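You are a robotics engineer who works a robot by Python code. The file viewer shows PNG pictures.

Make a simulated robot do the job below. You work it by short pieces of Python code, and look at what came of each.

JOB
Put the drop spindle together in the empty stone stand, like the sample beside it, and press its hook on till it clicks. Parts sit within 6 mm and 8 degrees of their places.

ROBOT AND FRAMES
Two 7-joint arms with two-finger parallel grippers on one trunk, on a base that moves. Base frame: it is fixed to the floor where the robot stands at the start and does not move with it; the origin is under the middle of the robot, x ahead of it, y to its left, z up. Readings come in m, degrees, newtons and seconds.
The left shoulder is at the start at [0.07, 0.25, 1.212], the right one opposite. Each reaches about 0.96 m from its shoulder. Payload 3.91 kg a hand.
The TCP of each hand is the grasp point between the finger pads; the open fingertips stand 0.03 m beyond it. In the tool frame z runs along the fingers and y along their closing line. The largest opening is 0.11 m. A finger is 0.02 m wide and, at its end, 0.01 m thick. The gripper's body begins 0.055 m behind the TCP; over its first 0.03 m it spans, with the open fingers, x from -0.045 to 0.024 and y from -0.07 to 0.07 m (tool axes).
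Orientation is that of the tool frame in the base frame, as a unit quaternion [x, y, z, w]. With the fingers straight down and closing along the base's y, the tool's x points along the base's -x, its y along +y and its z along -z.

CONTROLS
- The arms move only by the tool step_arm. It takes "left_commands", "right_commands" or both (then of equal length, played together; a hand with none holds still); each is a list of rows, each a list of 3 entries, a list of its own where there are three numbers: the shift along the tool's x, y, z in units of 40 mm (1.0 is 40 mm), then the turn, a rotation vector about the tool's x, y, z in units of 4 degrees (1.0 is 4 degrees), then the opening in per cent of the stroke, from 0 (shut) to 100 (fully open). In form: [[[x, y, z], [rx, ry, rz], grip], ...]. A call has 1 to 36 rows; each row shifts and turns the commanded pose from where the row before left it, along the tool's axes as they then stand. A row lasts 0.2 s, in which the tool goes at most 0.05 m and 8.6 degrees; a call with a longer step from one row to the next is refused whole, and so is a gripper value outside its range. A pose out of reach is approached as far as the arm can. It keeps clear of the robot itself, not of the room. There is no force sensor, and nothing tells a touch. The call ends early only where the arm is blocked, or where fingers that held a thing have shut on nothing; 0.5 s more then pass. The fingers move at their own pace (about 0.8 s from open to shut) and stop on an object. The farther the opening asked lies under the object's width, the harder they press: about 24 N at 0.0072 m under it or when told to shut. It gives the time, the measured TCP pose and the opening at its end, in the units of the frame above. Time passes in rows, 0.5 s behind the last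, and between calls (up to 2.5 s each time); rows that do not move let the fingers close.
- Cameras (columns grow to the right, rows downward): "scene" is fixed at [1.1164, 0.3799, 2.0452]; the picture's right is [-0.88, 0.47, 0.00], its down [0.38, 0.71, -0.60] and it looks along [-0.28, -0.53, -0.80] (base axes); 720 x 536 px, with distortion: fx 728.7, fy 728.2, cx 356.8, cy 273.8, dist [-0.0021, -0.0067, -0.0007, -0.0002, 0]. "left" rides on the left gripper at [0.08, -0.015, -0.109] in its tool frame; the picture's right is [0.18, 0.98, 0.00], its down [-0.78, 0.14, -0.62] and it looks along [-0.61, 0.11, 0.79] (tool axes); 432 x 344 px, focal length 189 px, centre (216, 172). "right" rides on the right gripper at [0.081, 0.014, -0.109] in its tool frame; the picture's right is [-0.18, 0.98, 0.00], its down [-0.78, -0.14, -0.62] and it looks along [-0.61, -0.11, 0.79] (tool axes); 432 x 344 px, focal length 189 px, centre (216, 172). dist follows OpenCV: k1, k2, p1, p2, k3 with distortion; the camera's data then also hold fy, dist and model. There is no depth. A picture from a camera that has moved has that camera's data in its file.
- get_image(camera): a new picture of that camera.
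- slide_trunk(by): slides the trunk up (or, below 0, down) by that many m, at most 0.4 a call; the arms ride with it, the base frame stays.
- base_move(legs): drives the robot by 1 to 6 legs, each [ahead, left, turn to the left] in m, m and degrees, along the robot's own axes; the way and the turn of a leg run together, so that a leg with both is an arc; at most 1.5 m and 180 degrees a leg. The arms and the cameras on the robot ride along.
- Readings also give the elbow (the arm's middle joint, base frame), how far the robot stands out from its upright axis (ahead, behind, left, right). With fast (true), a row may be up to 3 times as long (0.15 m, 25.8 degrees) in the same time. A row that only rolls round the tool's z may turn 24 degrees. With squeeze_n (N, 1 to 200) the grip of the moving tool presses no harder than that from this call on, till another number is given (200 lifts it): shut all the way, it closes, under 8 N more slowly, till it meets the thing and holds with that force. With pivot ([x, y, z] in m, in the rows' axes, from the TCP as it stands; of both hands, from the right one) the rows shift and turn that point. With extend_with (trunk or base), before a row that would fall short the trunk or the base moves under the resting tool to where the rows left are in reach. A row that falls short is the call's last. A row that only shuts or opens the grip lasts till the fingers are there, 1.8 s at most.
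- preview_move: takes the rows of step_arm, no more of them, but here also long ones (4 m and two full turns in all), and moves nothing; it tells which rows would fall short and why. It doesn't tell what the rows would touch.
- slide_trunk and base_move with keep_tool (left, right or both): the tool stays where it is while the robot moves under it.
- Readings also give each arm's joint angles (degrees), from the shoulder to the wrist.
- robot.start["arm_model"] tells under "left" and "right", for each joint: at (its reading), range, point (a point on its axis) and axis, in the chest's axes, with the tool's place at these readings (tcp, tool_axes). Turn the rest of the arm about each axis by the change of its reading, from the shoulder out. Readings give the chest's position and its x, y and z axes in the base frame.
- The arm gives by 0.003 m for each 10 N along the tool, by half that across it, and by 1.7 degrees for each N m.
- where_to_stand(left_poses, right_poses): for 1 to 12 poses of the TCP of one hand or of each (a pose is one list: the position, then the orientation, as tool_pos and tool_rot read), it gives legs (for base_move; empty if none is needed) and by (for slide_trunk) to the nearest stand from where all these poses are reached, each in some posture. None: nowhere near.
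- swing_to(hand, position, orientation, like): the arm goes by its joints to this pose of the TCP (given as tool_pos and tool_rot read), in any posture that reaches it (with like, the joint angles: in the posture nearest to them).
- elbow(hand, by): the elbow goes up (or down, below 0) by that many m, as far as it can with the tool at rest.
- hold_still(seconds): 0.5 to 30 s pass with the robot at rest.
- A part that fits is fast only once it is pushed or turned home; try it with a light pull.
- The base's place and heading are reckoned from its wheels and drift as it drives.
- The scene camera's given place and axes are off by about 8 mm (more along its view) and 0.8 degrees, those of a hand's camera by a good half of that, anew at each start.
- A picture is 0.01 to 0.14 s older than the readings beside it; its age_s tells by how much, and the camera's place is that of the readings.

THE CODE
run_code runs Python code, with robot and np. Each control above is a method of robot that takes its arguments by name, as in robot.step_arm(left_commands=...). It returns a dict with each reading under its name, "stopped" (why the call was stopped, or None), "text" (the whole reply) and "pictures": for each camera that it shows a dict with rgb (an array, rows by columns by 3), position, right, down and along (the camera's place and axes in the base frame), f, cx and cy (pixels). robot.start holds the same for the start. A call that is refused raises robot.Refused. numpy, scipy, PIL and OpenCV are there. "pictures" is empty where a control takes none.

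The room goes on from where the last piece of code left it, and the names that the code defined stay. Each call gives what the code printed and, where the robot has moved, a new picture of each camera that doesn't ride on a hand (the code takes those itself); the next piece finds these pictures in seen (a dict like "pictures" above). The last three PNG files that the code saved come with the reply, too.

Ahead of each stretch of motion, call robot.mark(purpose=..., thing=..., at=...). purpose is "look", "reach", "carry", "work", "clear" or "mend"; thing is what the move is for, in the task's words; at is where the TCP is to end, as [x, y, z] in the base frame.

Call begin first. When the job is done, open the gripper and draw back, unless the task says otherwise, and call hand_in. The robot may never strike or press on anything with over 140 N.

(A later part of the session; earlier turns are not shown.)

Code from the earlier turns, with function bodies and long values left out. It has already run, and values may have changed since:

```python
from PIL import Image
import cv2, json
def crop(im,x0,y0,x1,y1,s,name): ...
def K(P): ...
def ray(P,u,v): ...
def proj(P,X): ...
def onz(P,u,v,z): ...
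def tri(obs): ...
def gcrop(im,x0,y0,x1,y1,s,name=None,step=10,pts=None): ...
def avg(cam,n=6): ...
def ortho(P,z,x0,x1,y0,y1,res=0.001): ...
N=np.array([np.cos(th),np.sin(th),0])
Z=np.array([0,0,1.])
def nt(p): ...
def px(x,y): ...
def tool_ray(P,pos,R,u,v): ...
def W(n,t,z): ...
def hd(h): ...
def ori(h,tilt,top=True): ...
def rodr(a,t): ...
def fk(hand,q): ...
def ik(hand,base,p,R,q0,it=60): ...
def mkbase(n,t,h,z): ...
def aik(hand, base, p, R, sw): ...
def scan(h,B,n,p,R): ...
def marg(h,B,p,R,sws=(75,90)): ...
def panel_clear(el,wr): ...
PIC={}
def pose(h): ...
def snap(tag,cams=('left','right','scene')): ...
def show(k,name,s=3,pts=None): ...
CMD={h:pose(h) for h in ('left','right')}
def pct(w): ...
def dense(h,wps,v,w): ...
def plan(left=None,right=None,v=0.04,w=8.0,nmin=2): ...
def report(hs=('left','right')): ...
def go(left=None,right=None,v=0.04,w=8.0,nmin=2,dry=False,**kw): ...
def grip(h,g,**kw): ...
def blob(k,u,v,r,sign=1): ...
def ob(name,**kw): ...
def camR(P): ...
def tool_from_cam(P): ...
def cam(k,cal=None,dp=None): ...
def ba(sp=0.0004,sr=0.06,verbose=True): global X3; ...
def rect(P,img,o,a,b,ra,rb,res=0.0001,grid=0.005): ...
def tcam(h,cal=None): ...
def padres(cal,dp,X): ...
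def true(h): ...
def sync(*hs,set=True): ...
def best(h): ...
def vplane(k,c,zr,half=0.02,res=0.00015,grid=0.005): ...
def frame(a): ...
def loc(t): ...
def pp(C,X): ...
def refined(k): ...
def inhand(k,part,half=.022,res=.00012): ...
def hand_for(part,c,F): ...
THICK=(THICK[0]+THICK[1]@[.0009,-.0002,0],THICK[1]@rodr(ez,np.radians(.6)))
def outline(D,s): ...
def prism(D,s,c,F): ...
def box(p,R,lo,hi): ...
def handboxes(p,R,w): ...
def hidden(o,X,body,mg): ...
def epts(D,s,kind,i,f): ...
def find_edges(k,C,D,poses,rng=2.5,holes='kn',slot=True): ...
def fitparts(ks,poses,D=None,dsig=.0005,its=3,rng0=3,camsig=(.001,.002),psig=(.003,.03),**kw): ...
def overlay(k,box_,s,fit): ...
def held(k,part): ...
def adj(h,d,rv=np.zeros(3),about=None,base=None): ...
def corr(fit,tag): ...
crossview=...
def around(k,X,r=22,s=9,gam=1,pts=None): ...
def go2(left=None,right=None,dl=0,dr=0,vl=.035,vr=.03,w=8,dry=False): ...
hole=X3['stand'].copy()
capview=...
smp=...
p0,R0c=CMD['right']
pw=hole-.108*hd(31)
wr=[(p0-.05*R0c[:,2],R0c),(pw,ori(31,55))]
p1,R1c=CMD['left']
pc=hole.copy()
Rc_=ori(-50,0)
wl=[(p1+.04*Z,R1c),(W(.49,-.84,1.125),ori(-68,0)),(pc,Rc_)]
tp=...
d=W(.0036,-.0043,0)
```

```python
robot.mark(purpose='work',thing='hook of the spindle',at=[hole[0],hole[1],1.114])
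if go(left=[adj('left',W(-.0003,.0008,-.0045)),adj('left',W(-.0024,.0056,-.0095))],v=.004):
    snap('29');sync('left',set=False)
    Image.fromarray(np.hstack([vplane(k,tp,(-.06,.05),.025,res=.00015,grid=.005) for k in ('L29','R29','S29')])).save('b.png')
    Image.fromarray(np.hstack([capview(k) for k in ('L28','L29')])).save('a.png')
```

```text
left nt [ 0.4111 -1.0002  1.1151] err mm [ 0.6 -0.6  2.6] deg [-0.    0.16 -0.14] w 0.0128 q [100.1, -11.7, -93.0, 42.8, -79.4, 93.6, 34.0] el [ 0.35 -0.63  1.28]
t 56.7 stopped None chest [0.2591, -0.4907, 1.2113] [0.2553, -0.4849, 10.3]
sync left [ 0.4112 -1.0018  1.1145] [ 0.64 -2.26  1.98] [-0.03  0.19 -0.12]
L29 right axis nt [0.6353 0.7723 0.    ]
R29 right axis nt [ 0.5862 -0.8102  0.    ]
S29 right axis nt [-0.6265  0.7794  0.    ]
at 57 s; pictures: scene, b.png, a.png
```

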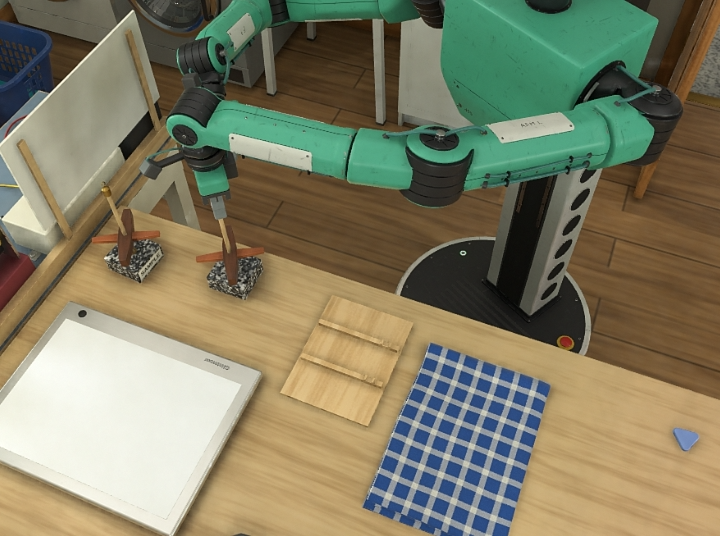

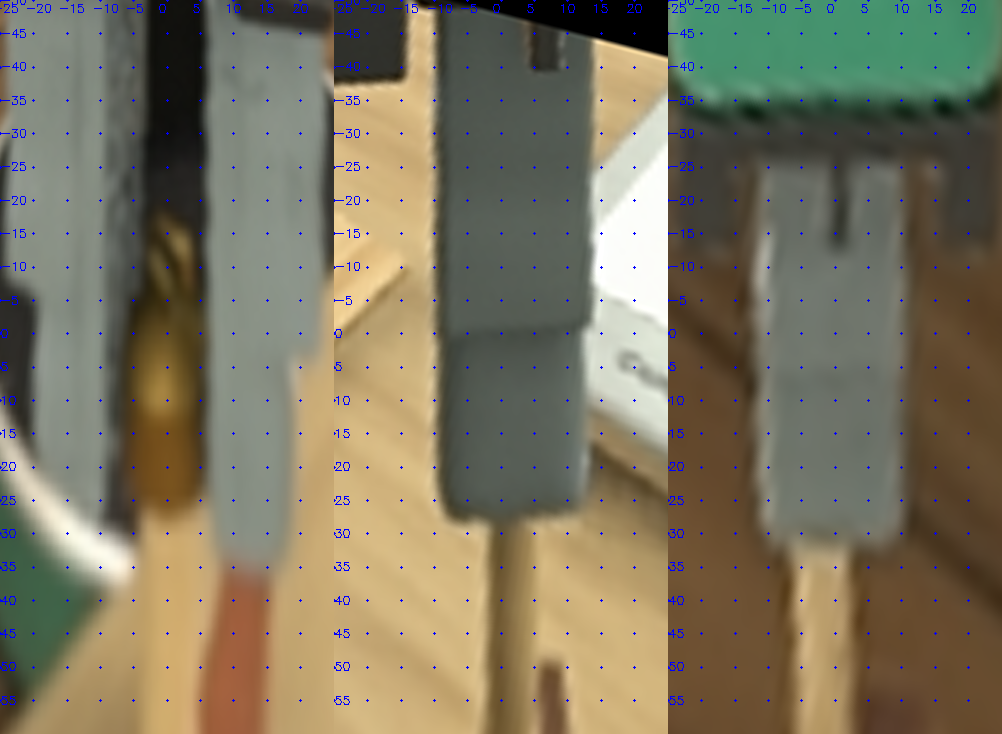

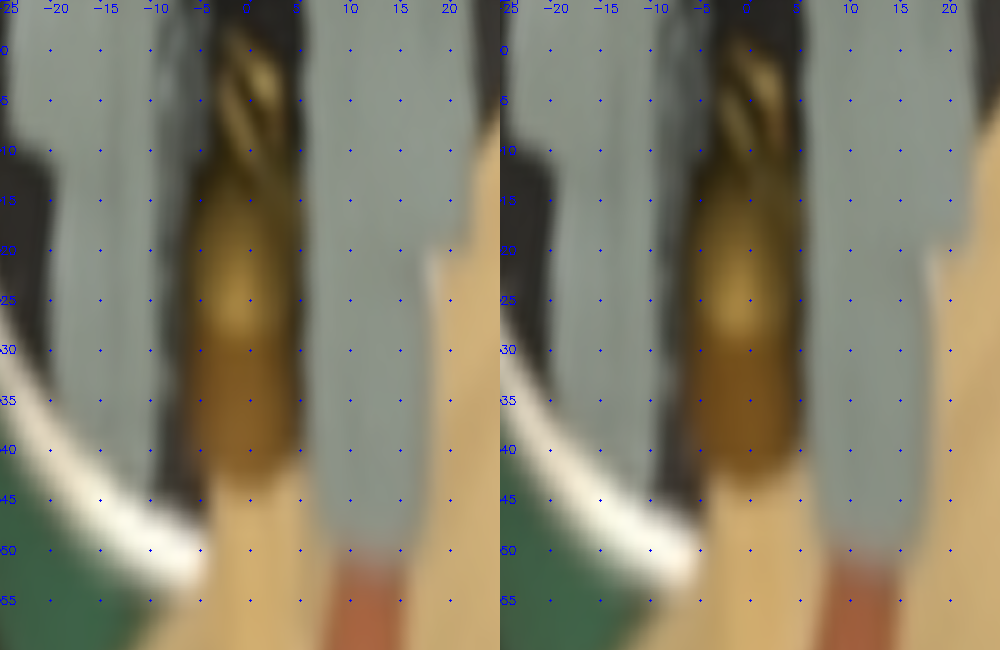

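```python
if go(left=[adj('left',W(0,0,-.010))],v=.003):
    snap('30');sync('left',set=False)
    Image.fromarray(np.hstack([vplane(k,tp,(-.06,.05),.025,res=.00015,grid=.005) for k in ('R29','R30','S29','S30')])).save('b.png')
    Image.fromarray(np.hstack([capview(k) for k in ('L29','L30')])).save('a.png')
```

```text
left nt [ 0.4112 -0.9999  1.1124] err mm [ 0.7 -0.4  9.9] deg [-0.32 -0.   -0.03] w 0.0128 q [99.8, -11.5, -93.1, 43.3, -79.7, 93.1, 34.2] el [ 0.35 -0.63  1.28]
t 57.9 stopped None chest [0.2576, -0.4908, 1.2108] [0.2553, -0.4849, 10.3]
sync left [ 0.4101 -1.      1.111 ] [-0.42 -0.45  8.46] [-0.28  0.1   0.04]
R29 right axis nt [ 0.5862 -0.8102  0.    ]
R30 right axis nt [ 0.5863 -0.8101  0.    ]
S29 right axis nt [-0.6265  0.7794  0.    ]
S30 right axis nt [-0.6265  0.7794  0.    ]
at 58 s; pictures: scene, b.png, a.png
```

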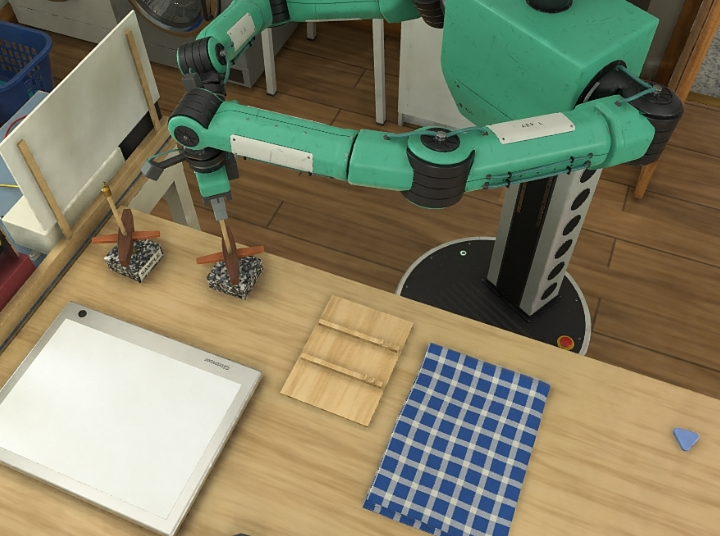

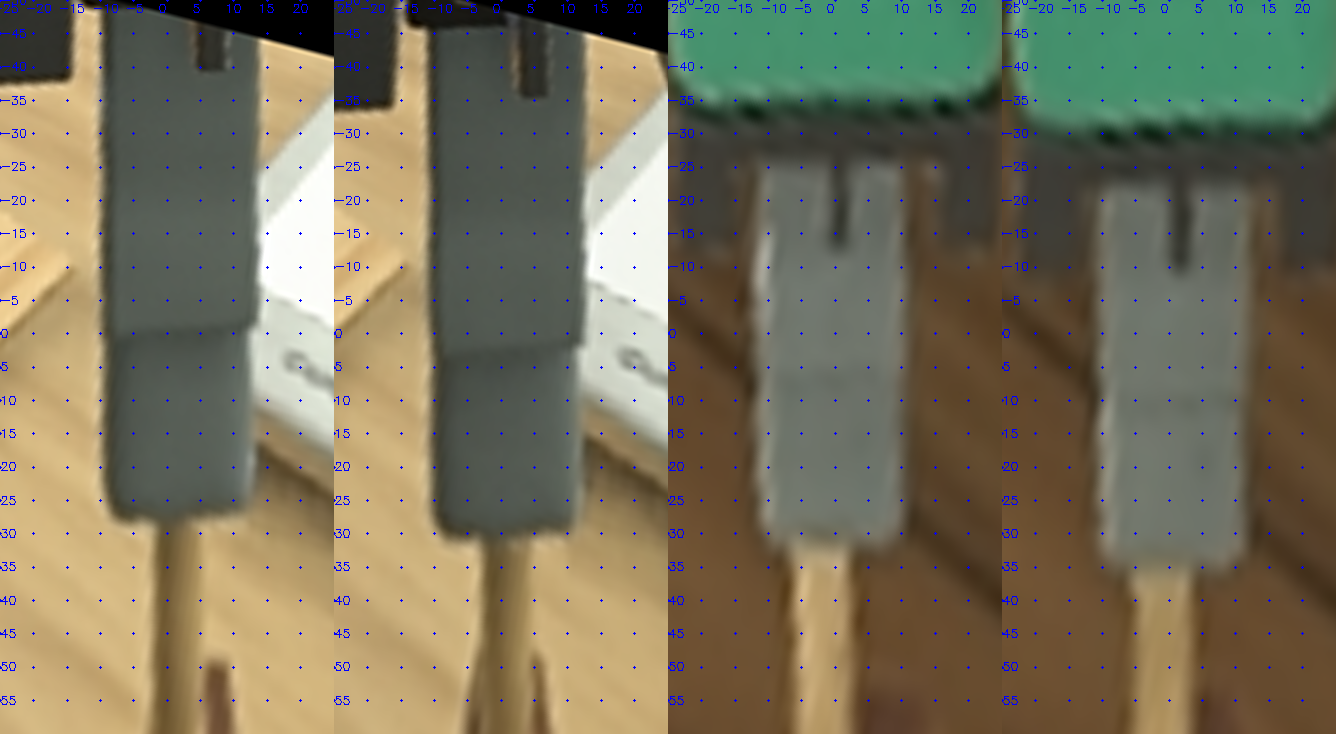

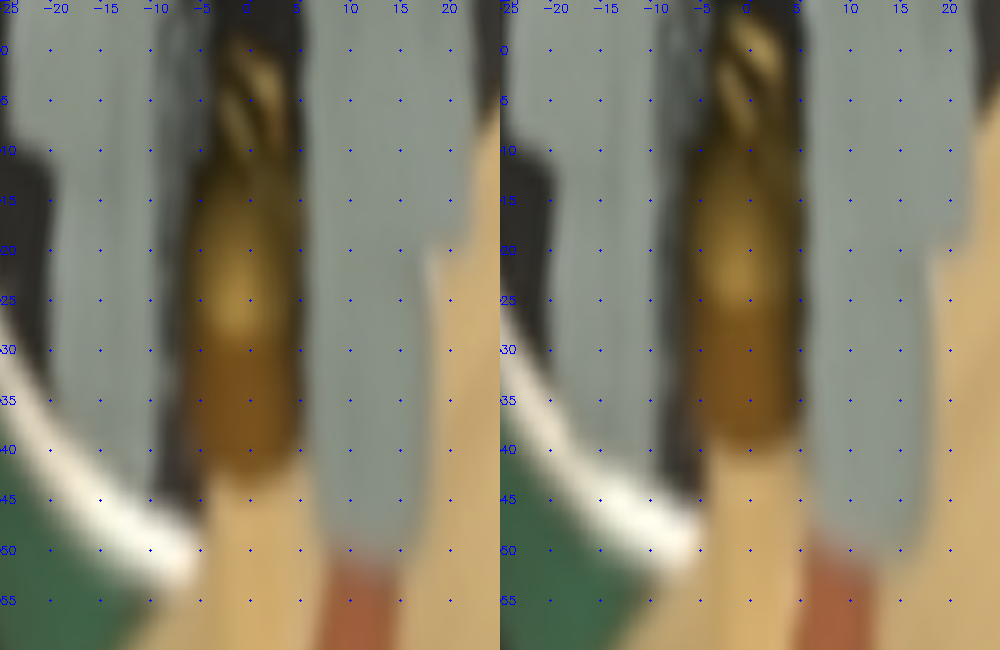

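```python
if go(left=[adj('left',W(0,0,.013))],v=.005):
    snap('31');sync('left',set=False)
    Image.fromarray(np.hstack([vplane(k,hole,(-.02,.17),.075,res=.0004,grid=.01) for k in ('R29','R30','R31')])).save('b.png')
    Image.fromarray(np.hstack([vplane(k,hole,(-.02,.17),.075,res=.0004,grid=.01) for k in ('S29','S30','S31')])).save('c.png')
    Image.fromarray(np.hstack([gcrop(PIC[k]['rgb'],160,35,280,185,4) for k in ('L29','L30','L31')])).save('a.png')
```

```text
left nt [ 0.4094 -1.001   1.115 ] err mm [-1.1 -1.4 -0.5] deg [0.16 0.16 0.09] w 0.0128 q [100.3, -11.8, -93.0, 42.8, -79.4, 93.8, 34.0] el [ 0.35 -0.63  1.28]
t 59.1 stopped None chest [0.2597, -0.4914, 1.2104] [0.2553, -0.4849, 10.3]
sync left [ 0.4111 -1.0021  1.1164] [ 0.57 -2.56  0.92] [ 0.06  0.15 -0.09]
R29 right axis nt [ 0.5862 -0.8102  0.    ]
R30 right axis nt [ 0.5863 -0.8101  0.    ]
R31 right axis nt [ 0.5905 -0.8071  0.    ]
S29 right axis nt [-0.6265  0.7794  0.    ]
S30 right axis nt [-0.6265  0.7794  0.    ]
S31 right axis nt [-0.6265  0.7794  0.    ]
at 59 s; pictures: scene, b.png, c.png, a.png
```

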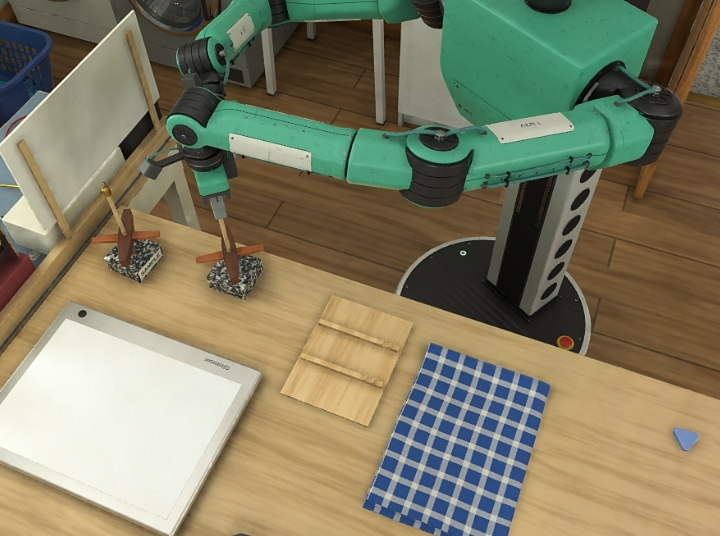

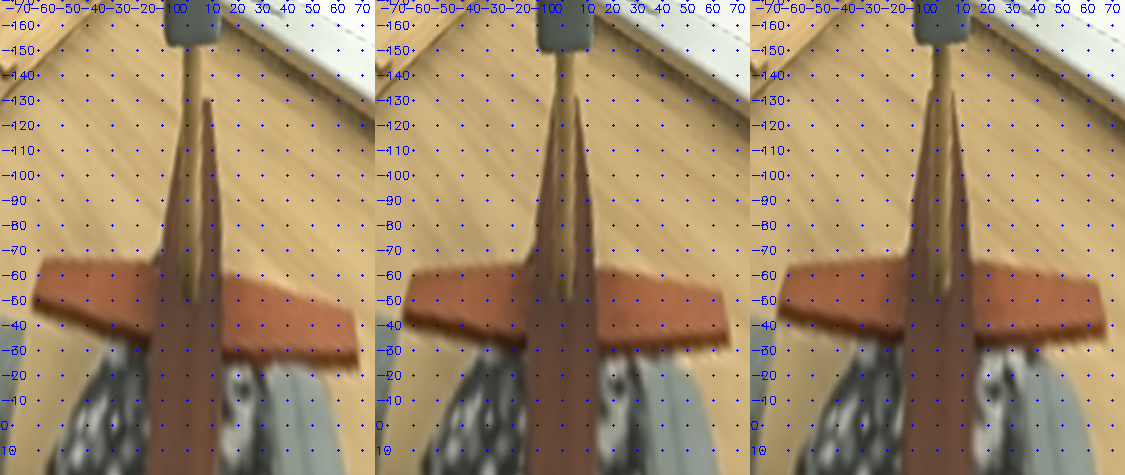

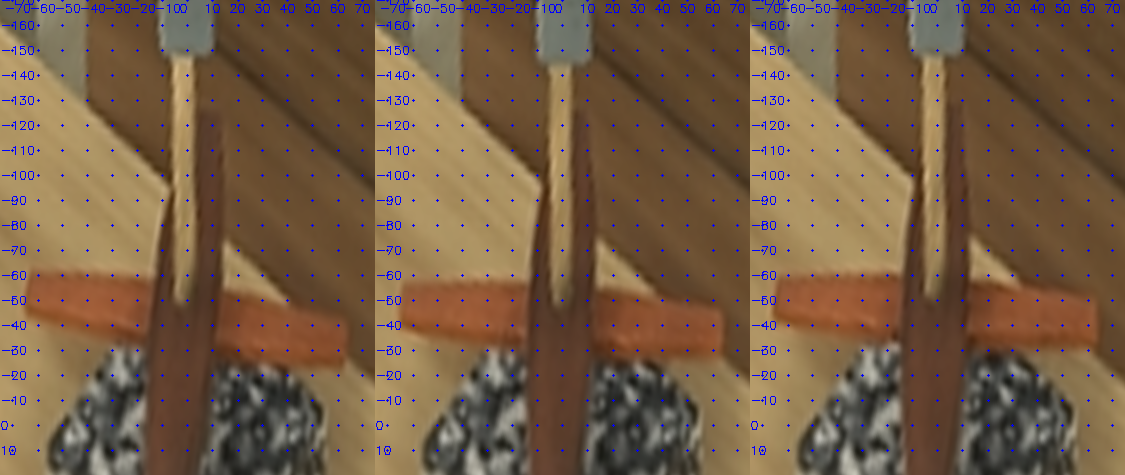

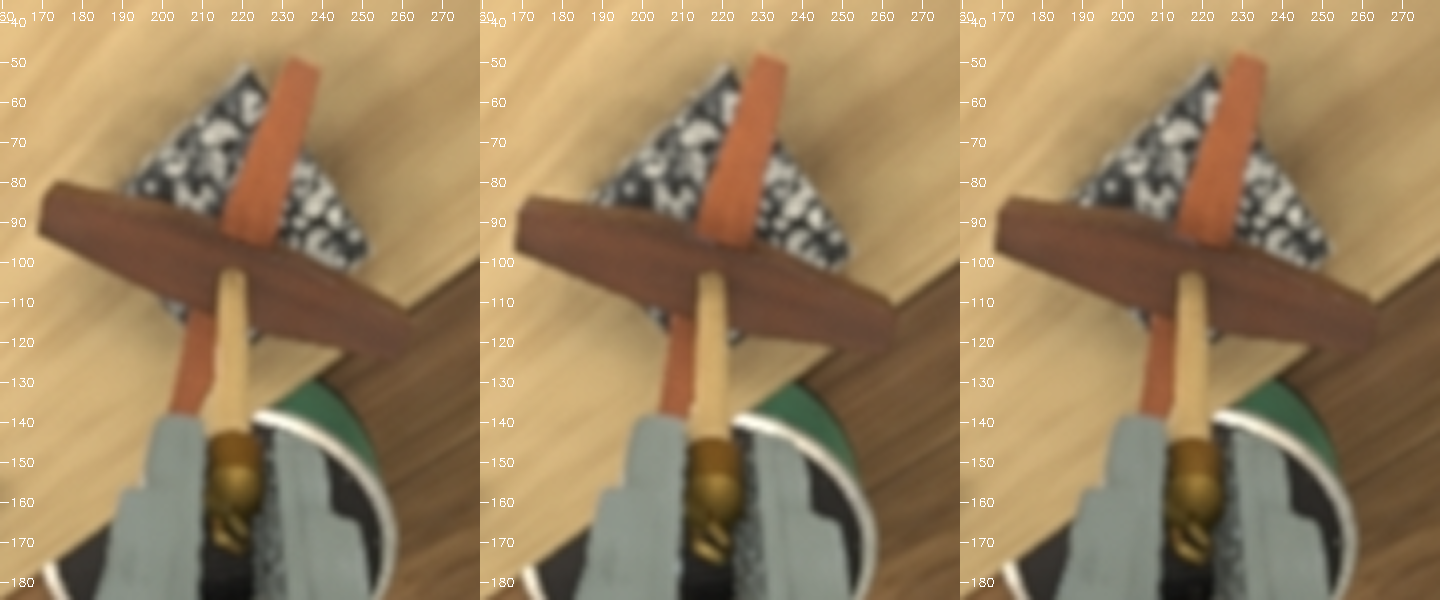

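```python
import io,contextlib
def shift(k1,k2,xr,zr):
    out=[]
    for k in (k1,k2):
        C=cam(k1);d=hole-C['position'];d[2]=0;d/=np.linalg.norm(d)
        out.append(rect(C,PIC[k]['rgb'],hole,np.cross(d,Z),-Z,(-.08,.08),(-.22,.05),.0002,grid=1).astype(np.float32))
    x0,x1=[int((x+.08)/.0002) for x in xr];y0,y1=[int((.22-z)/.0002) for z in zr[::-1]]
    r=cv2.matchTemplate(out[1][y0-40:y1+40,x0-30:x1+30],out[0][y0:y1,x0:x1],cv2.TM_CCOEFF_NORMED);j,i=np.unravel_index(r.argmax(),r.shape)
    return round((i-30)*.2,1),round(-(j-40)*.2,1),round(float(r.max()),3)
for c in 'SR':
    for a,b in (('29','30'),('30','31')):
        print(c,a,b,'finger',shift(c+a,c+b,(-.014,.014),(.138,.165)),'thin L',shift(c+a,c+b,(-.07,-.025),(.034,.07)),'thin R',shift(c+a,c+b,(.04,.07),(.026,.06)),'hub',shift(c+a,c+b,(-.009,.009),(.04,.06)),'stone',shift(c+a,c+b,(-.055,-.025),(-.02,.015)))
```

```text
S 29 30 finger (np.float64(1.2), np.float64(-3.6), 0.97) thin L (np.float64(0.0), np.float64(-3.4), 0.964) thin R (np.float64(0.2), np.float64(3.4), 0.916) hub (np.float64(0.8), np.float64(0.0), 0.939) stone (np.float64(0.0), np.float64(0.0), 0.999)
S 30 31 finger (np.float64(-1.0), np.float64(3.6), 0.982) thin L (np.float64(-0.8), np.float64(2.8), 0.985) thin R (np.float64(-0.8), np.float64(4.0), 0.936) hub (np.float64(-0.8), np.float64(3.4), 0.954) stone (np.float64(0.0), np.float64(0.0), 0.998)
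R 29 30 finger (np.float64(-0.8), np.float64(-3.4), 0.987) thin L (np.float64(-1.6), np.float64(-5.0), 0.938) thin R (np.float64(-1.2), np.float64(6.2), 0.977) hub (np.float64(-0.2), np.float64(-1.4), 0.877) stone (np.float64(0.2), np.float64(0.4), 0.99)
R 30 31 finger (np.float64(0.0), np.float64(3.8), 0.976) thin L (np.float64(-0.6), np.float64(3.2), 0.989) thin R (np.float64(-0.6), np.float64(4.8), 0.975) hub (np.float64(0.2), np.float64(3.8), 0.909) stone (np.float64(-0.6), np.float64(-0.2), 0.984)
at 59 s; pictures: none, as the robot has not moved
```

```python
if go(left=[adj('left',W(0,.0006,-.0043))],v=.004):
    snap('32')
    print([shift(c+'30',c+'32',(-.009,.009),(.04,.06)) for c in 'SR'])
    p1,R1c=CMD['left'];pe=W(.36,-.86,1.20)
    robot.mark(purpose='clear',thing='hook of the spindle',at=pe.tolist())
    grip('left',pct(.045))
    p0,R0c=CMD['right']
    if go([(p1+.055*Z,R1c,pct(.055)),(pe,ori(-55,5),pct(.07))],[(p0-.07*N+.02*Z,ori(22,58),pct(.07))],v=.03):
        snap('33');show('R33','a.png')
        Image.fromarray(np.hstack([vplane(k,c,(-.02,.215),.035,res=.00025,grid=.01) for k,c in (('S33',hole),('S33',smp),('R33',hole),('R33',smp))])).save('b.png')
        gcrop(PIC['S33']['rgb'],80,170,290,310,6,'c.png')
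```

```text
left nt [ 0.4102 -0.9995  1.1112] err mm [-0.3 -0.6  0. ] deg [-0.16  0.32 -0.03] w 0.0128 q [99.9, -11.4, -93.1, 43.5, -79.5, 93.3, 34.3] el [ 0.35 -0.63  1.28]
t 60.1 stopped None chest [0.2598, -0.4914, 1.2105] [0.2553, -0.4849, 10.3]
[(np.float64(-0.6), np.float64(0.2), 0.963), (np.float64(-0.4), np.float64(1.2), 0.831)]
left nt [ 0.4108 -0.9999  1.1106] err mm [ 0.3 -1.  -0.6] deg [-0.08  0.24 -0.03] w 0.0447 q [100.0, -11.3, -93.1, 43.7, -79.5, 93.4, 34.5] el [ 0.35 -0.63  1.28]
t 60.9 stopped None chest [0.2598, -0.4914, 1.2105] [0.2553, -0.4849, 10.3]
left nt [ 0.3604 -0.8606  1.2002] err mm [ 0.4 -0.6  0.2] deg [ 0.1   0.43 -0.02] w 0.0708 q [108.3, 12.0, -87.1, 86.0, -76.2, 94.4, 49.5] el [ 0.43 -0.49  1.34]
right nt [ 0.2453 -1.0559  1.1222] err mm [-1.4  0.6  2.2] deg [-0.04 -0.07 -0.1 ] w 0.069 q [53.4, 72.3, -45.2, 120.0, -84.7, 46.0, -11.5] el [-0.26 -1.18  1.14]
t 63.9 stopped None chest [0.2585, -0.4905, 1.2114] [0.2553, -0.4849, 10.3]
S33 right axis nt [-0.6265  0.7794  0.    ]
S33 right axis nt [-0.7593  0.6507  0.    ]
R33 right axis nt [ 0.391  -0.9204  0.    ]
R33 right axis nt [-0.4417 -0.8972  0.    ]
at 64 s; pictures: scene, a.png, b.png, c.png
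```

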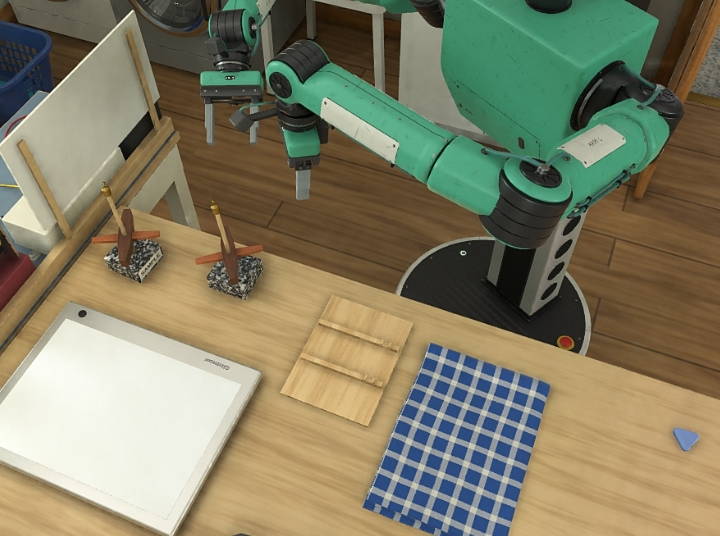

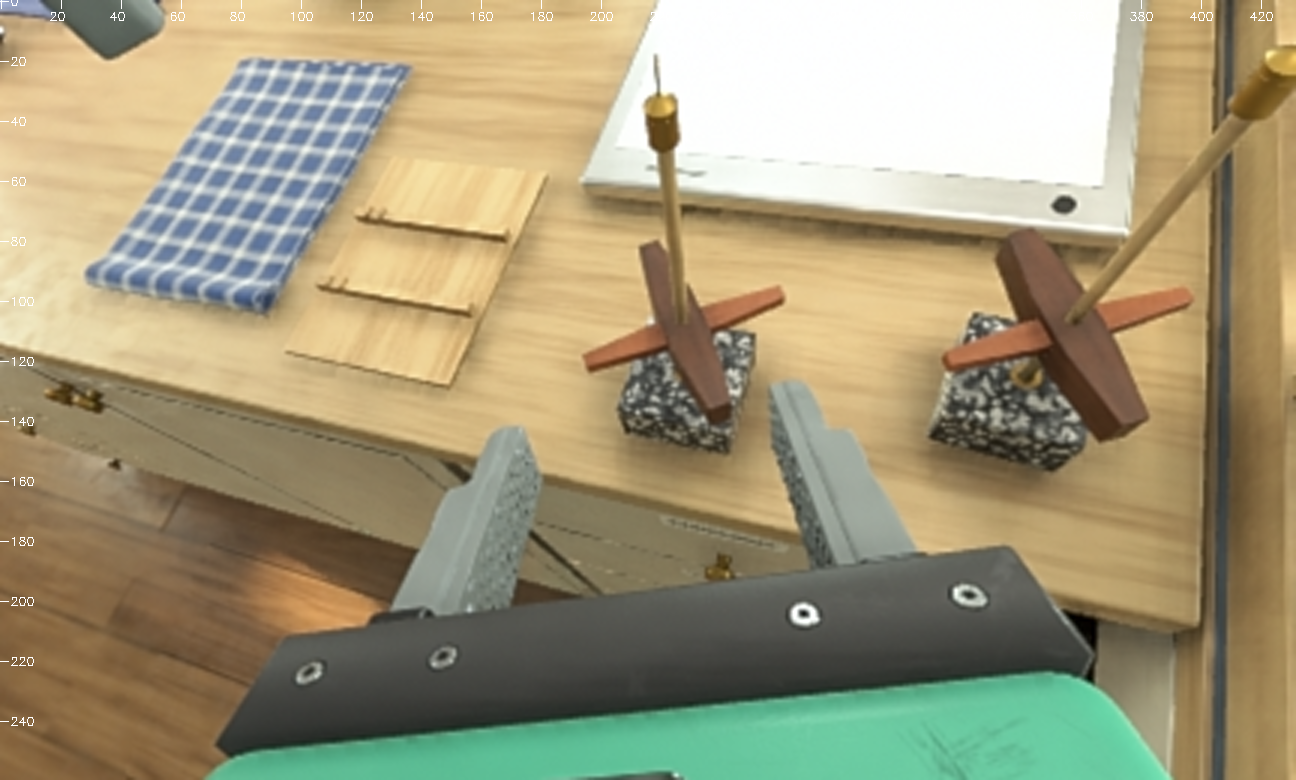

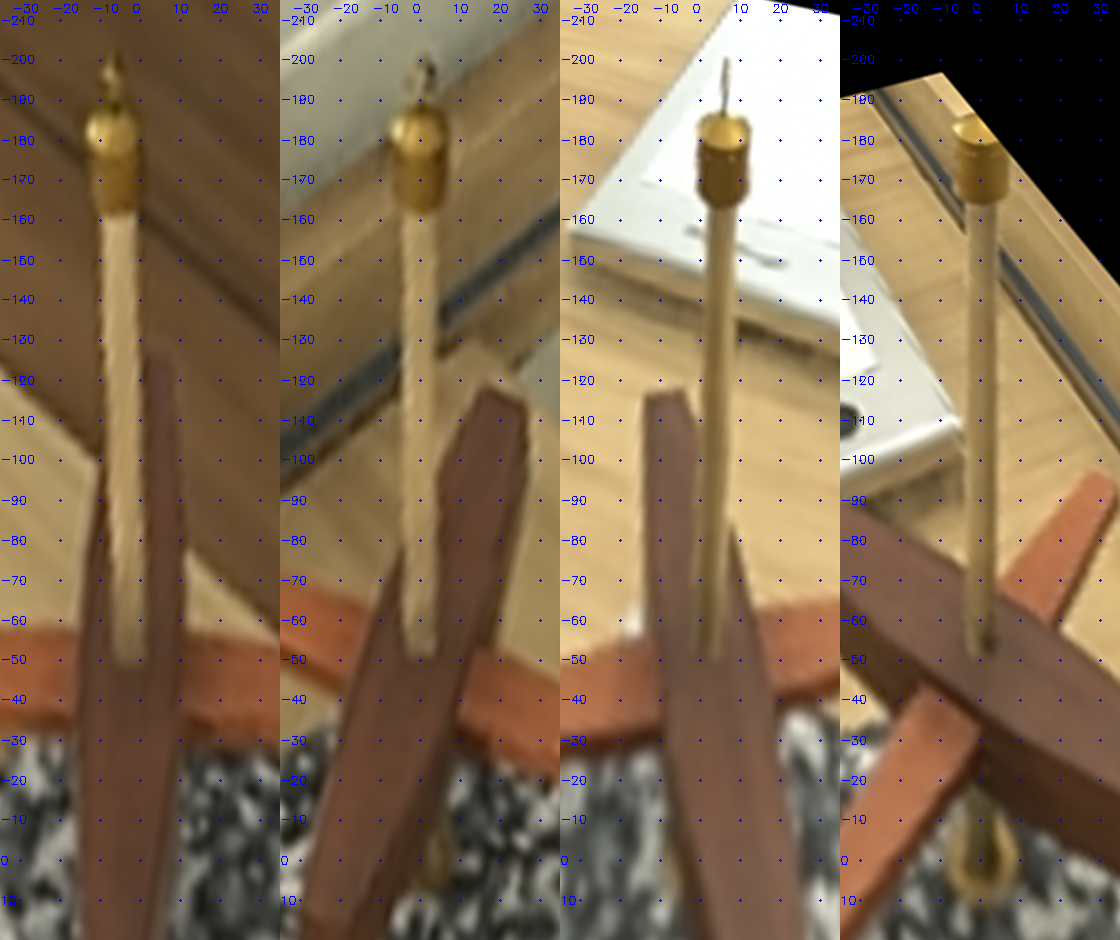

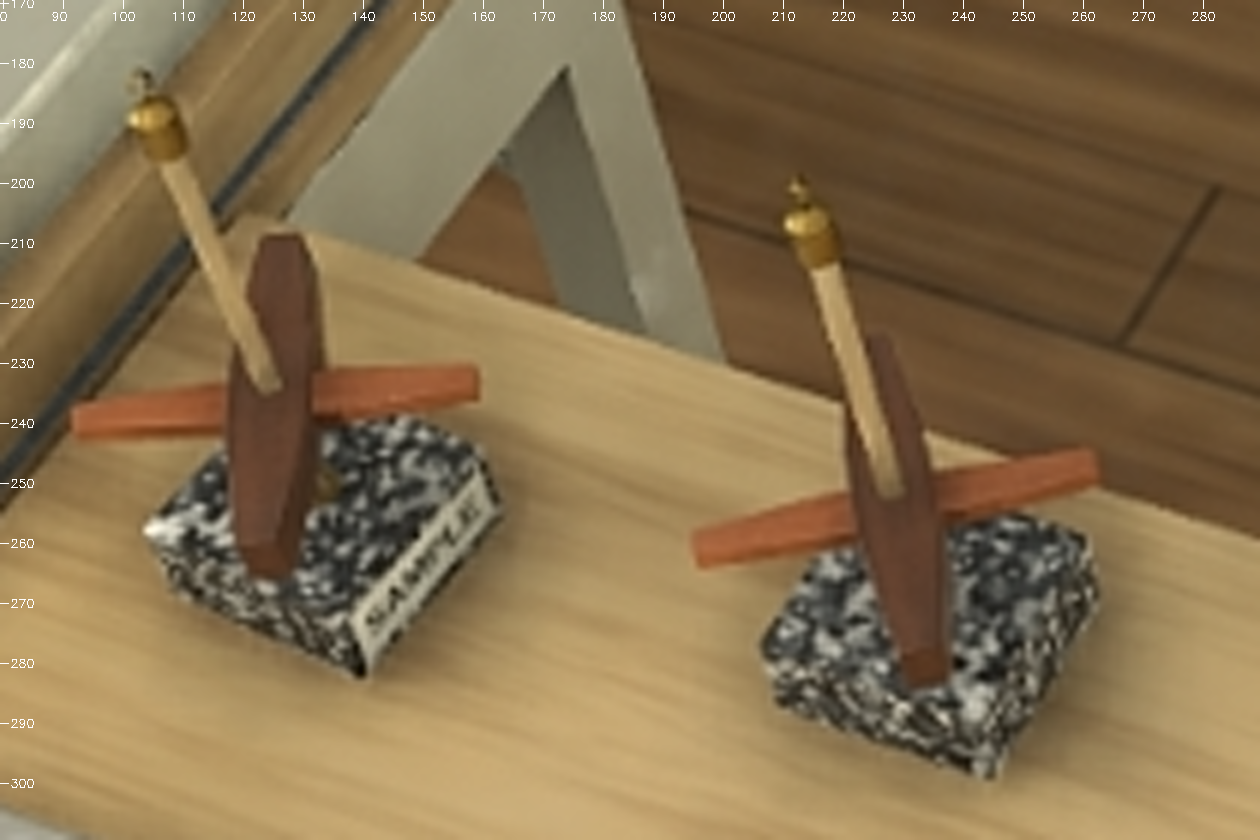

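Request:
hand_in()

```text
Handed in.
```

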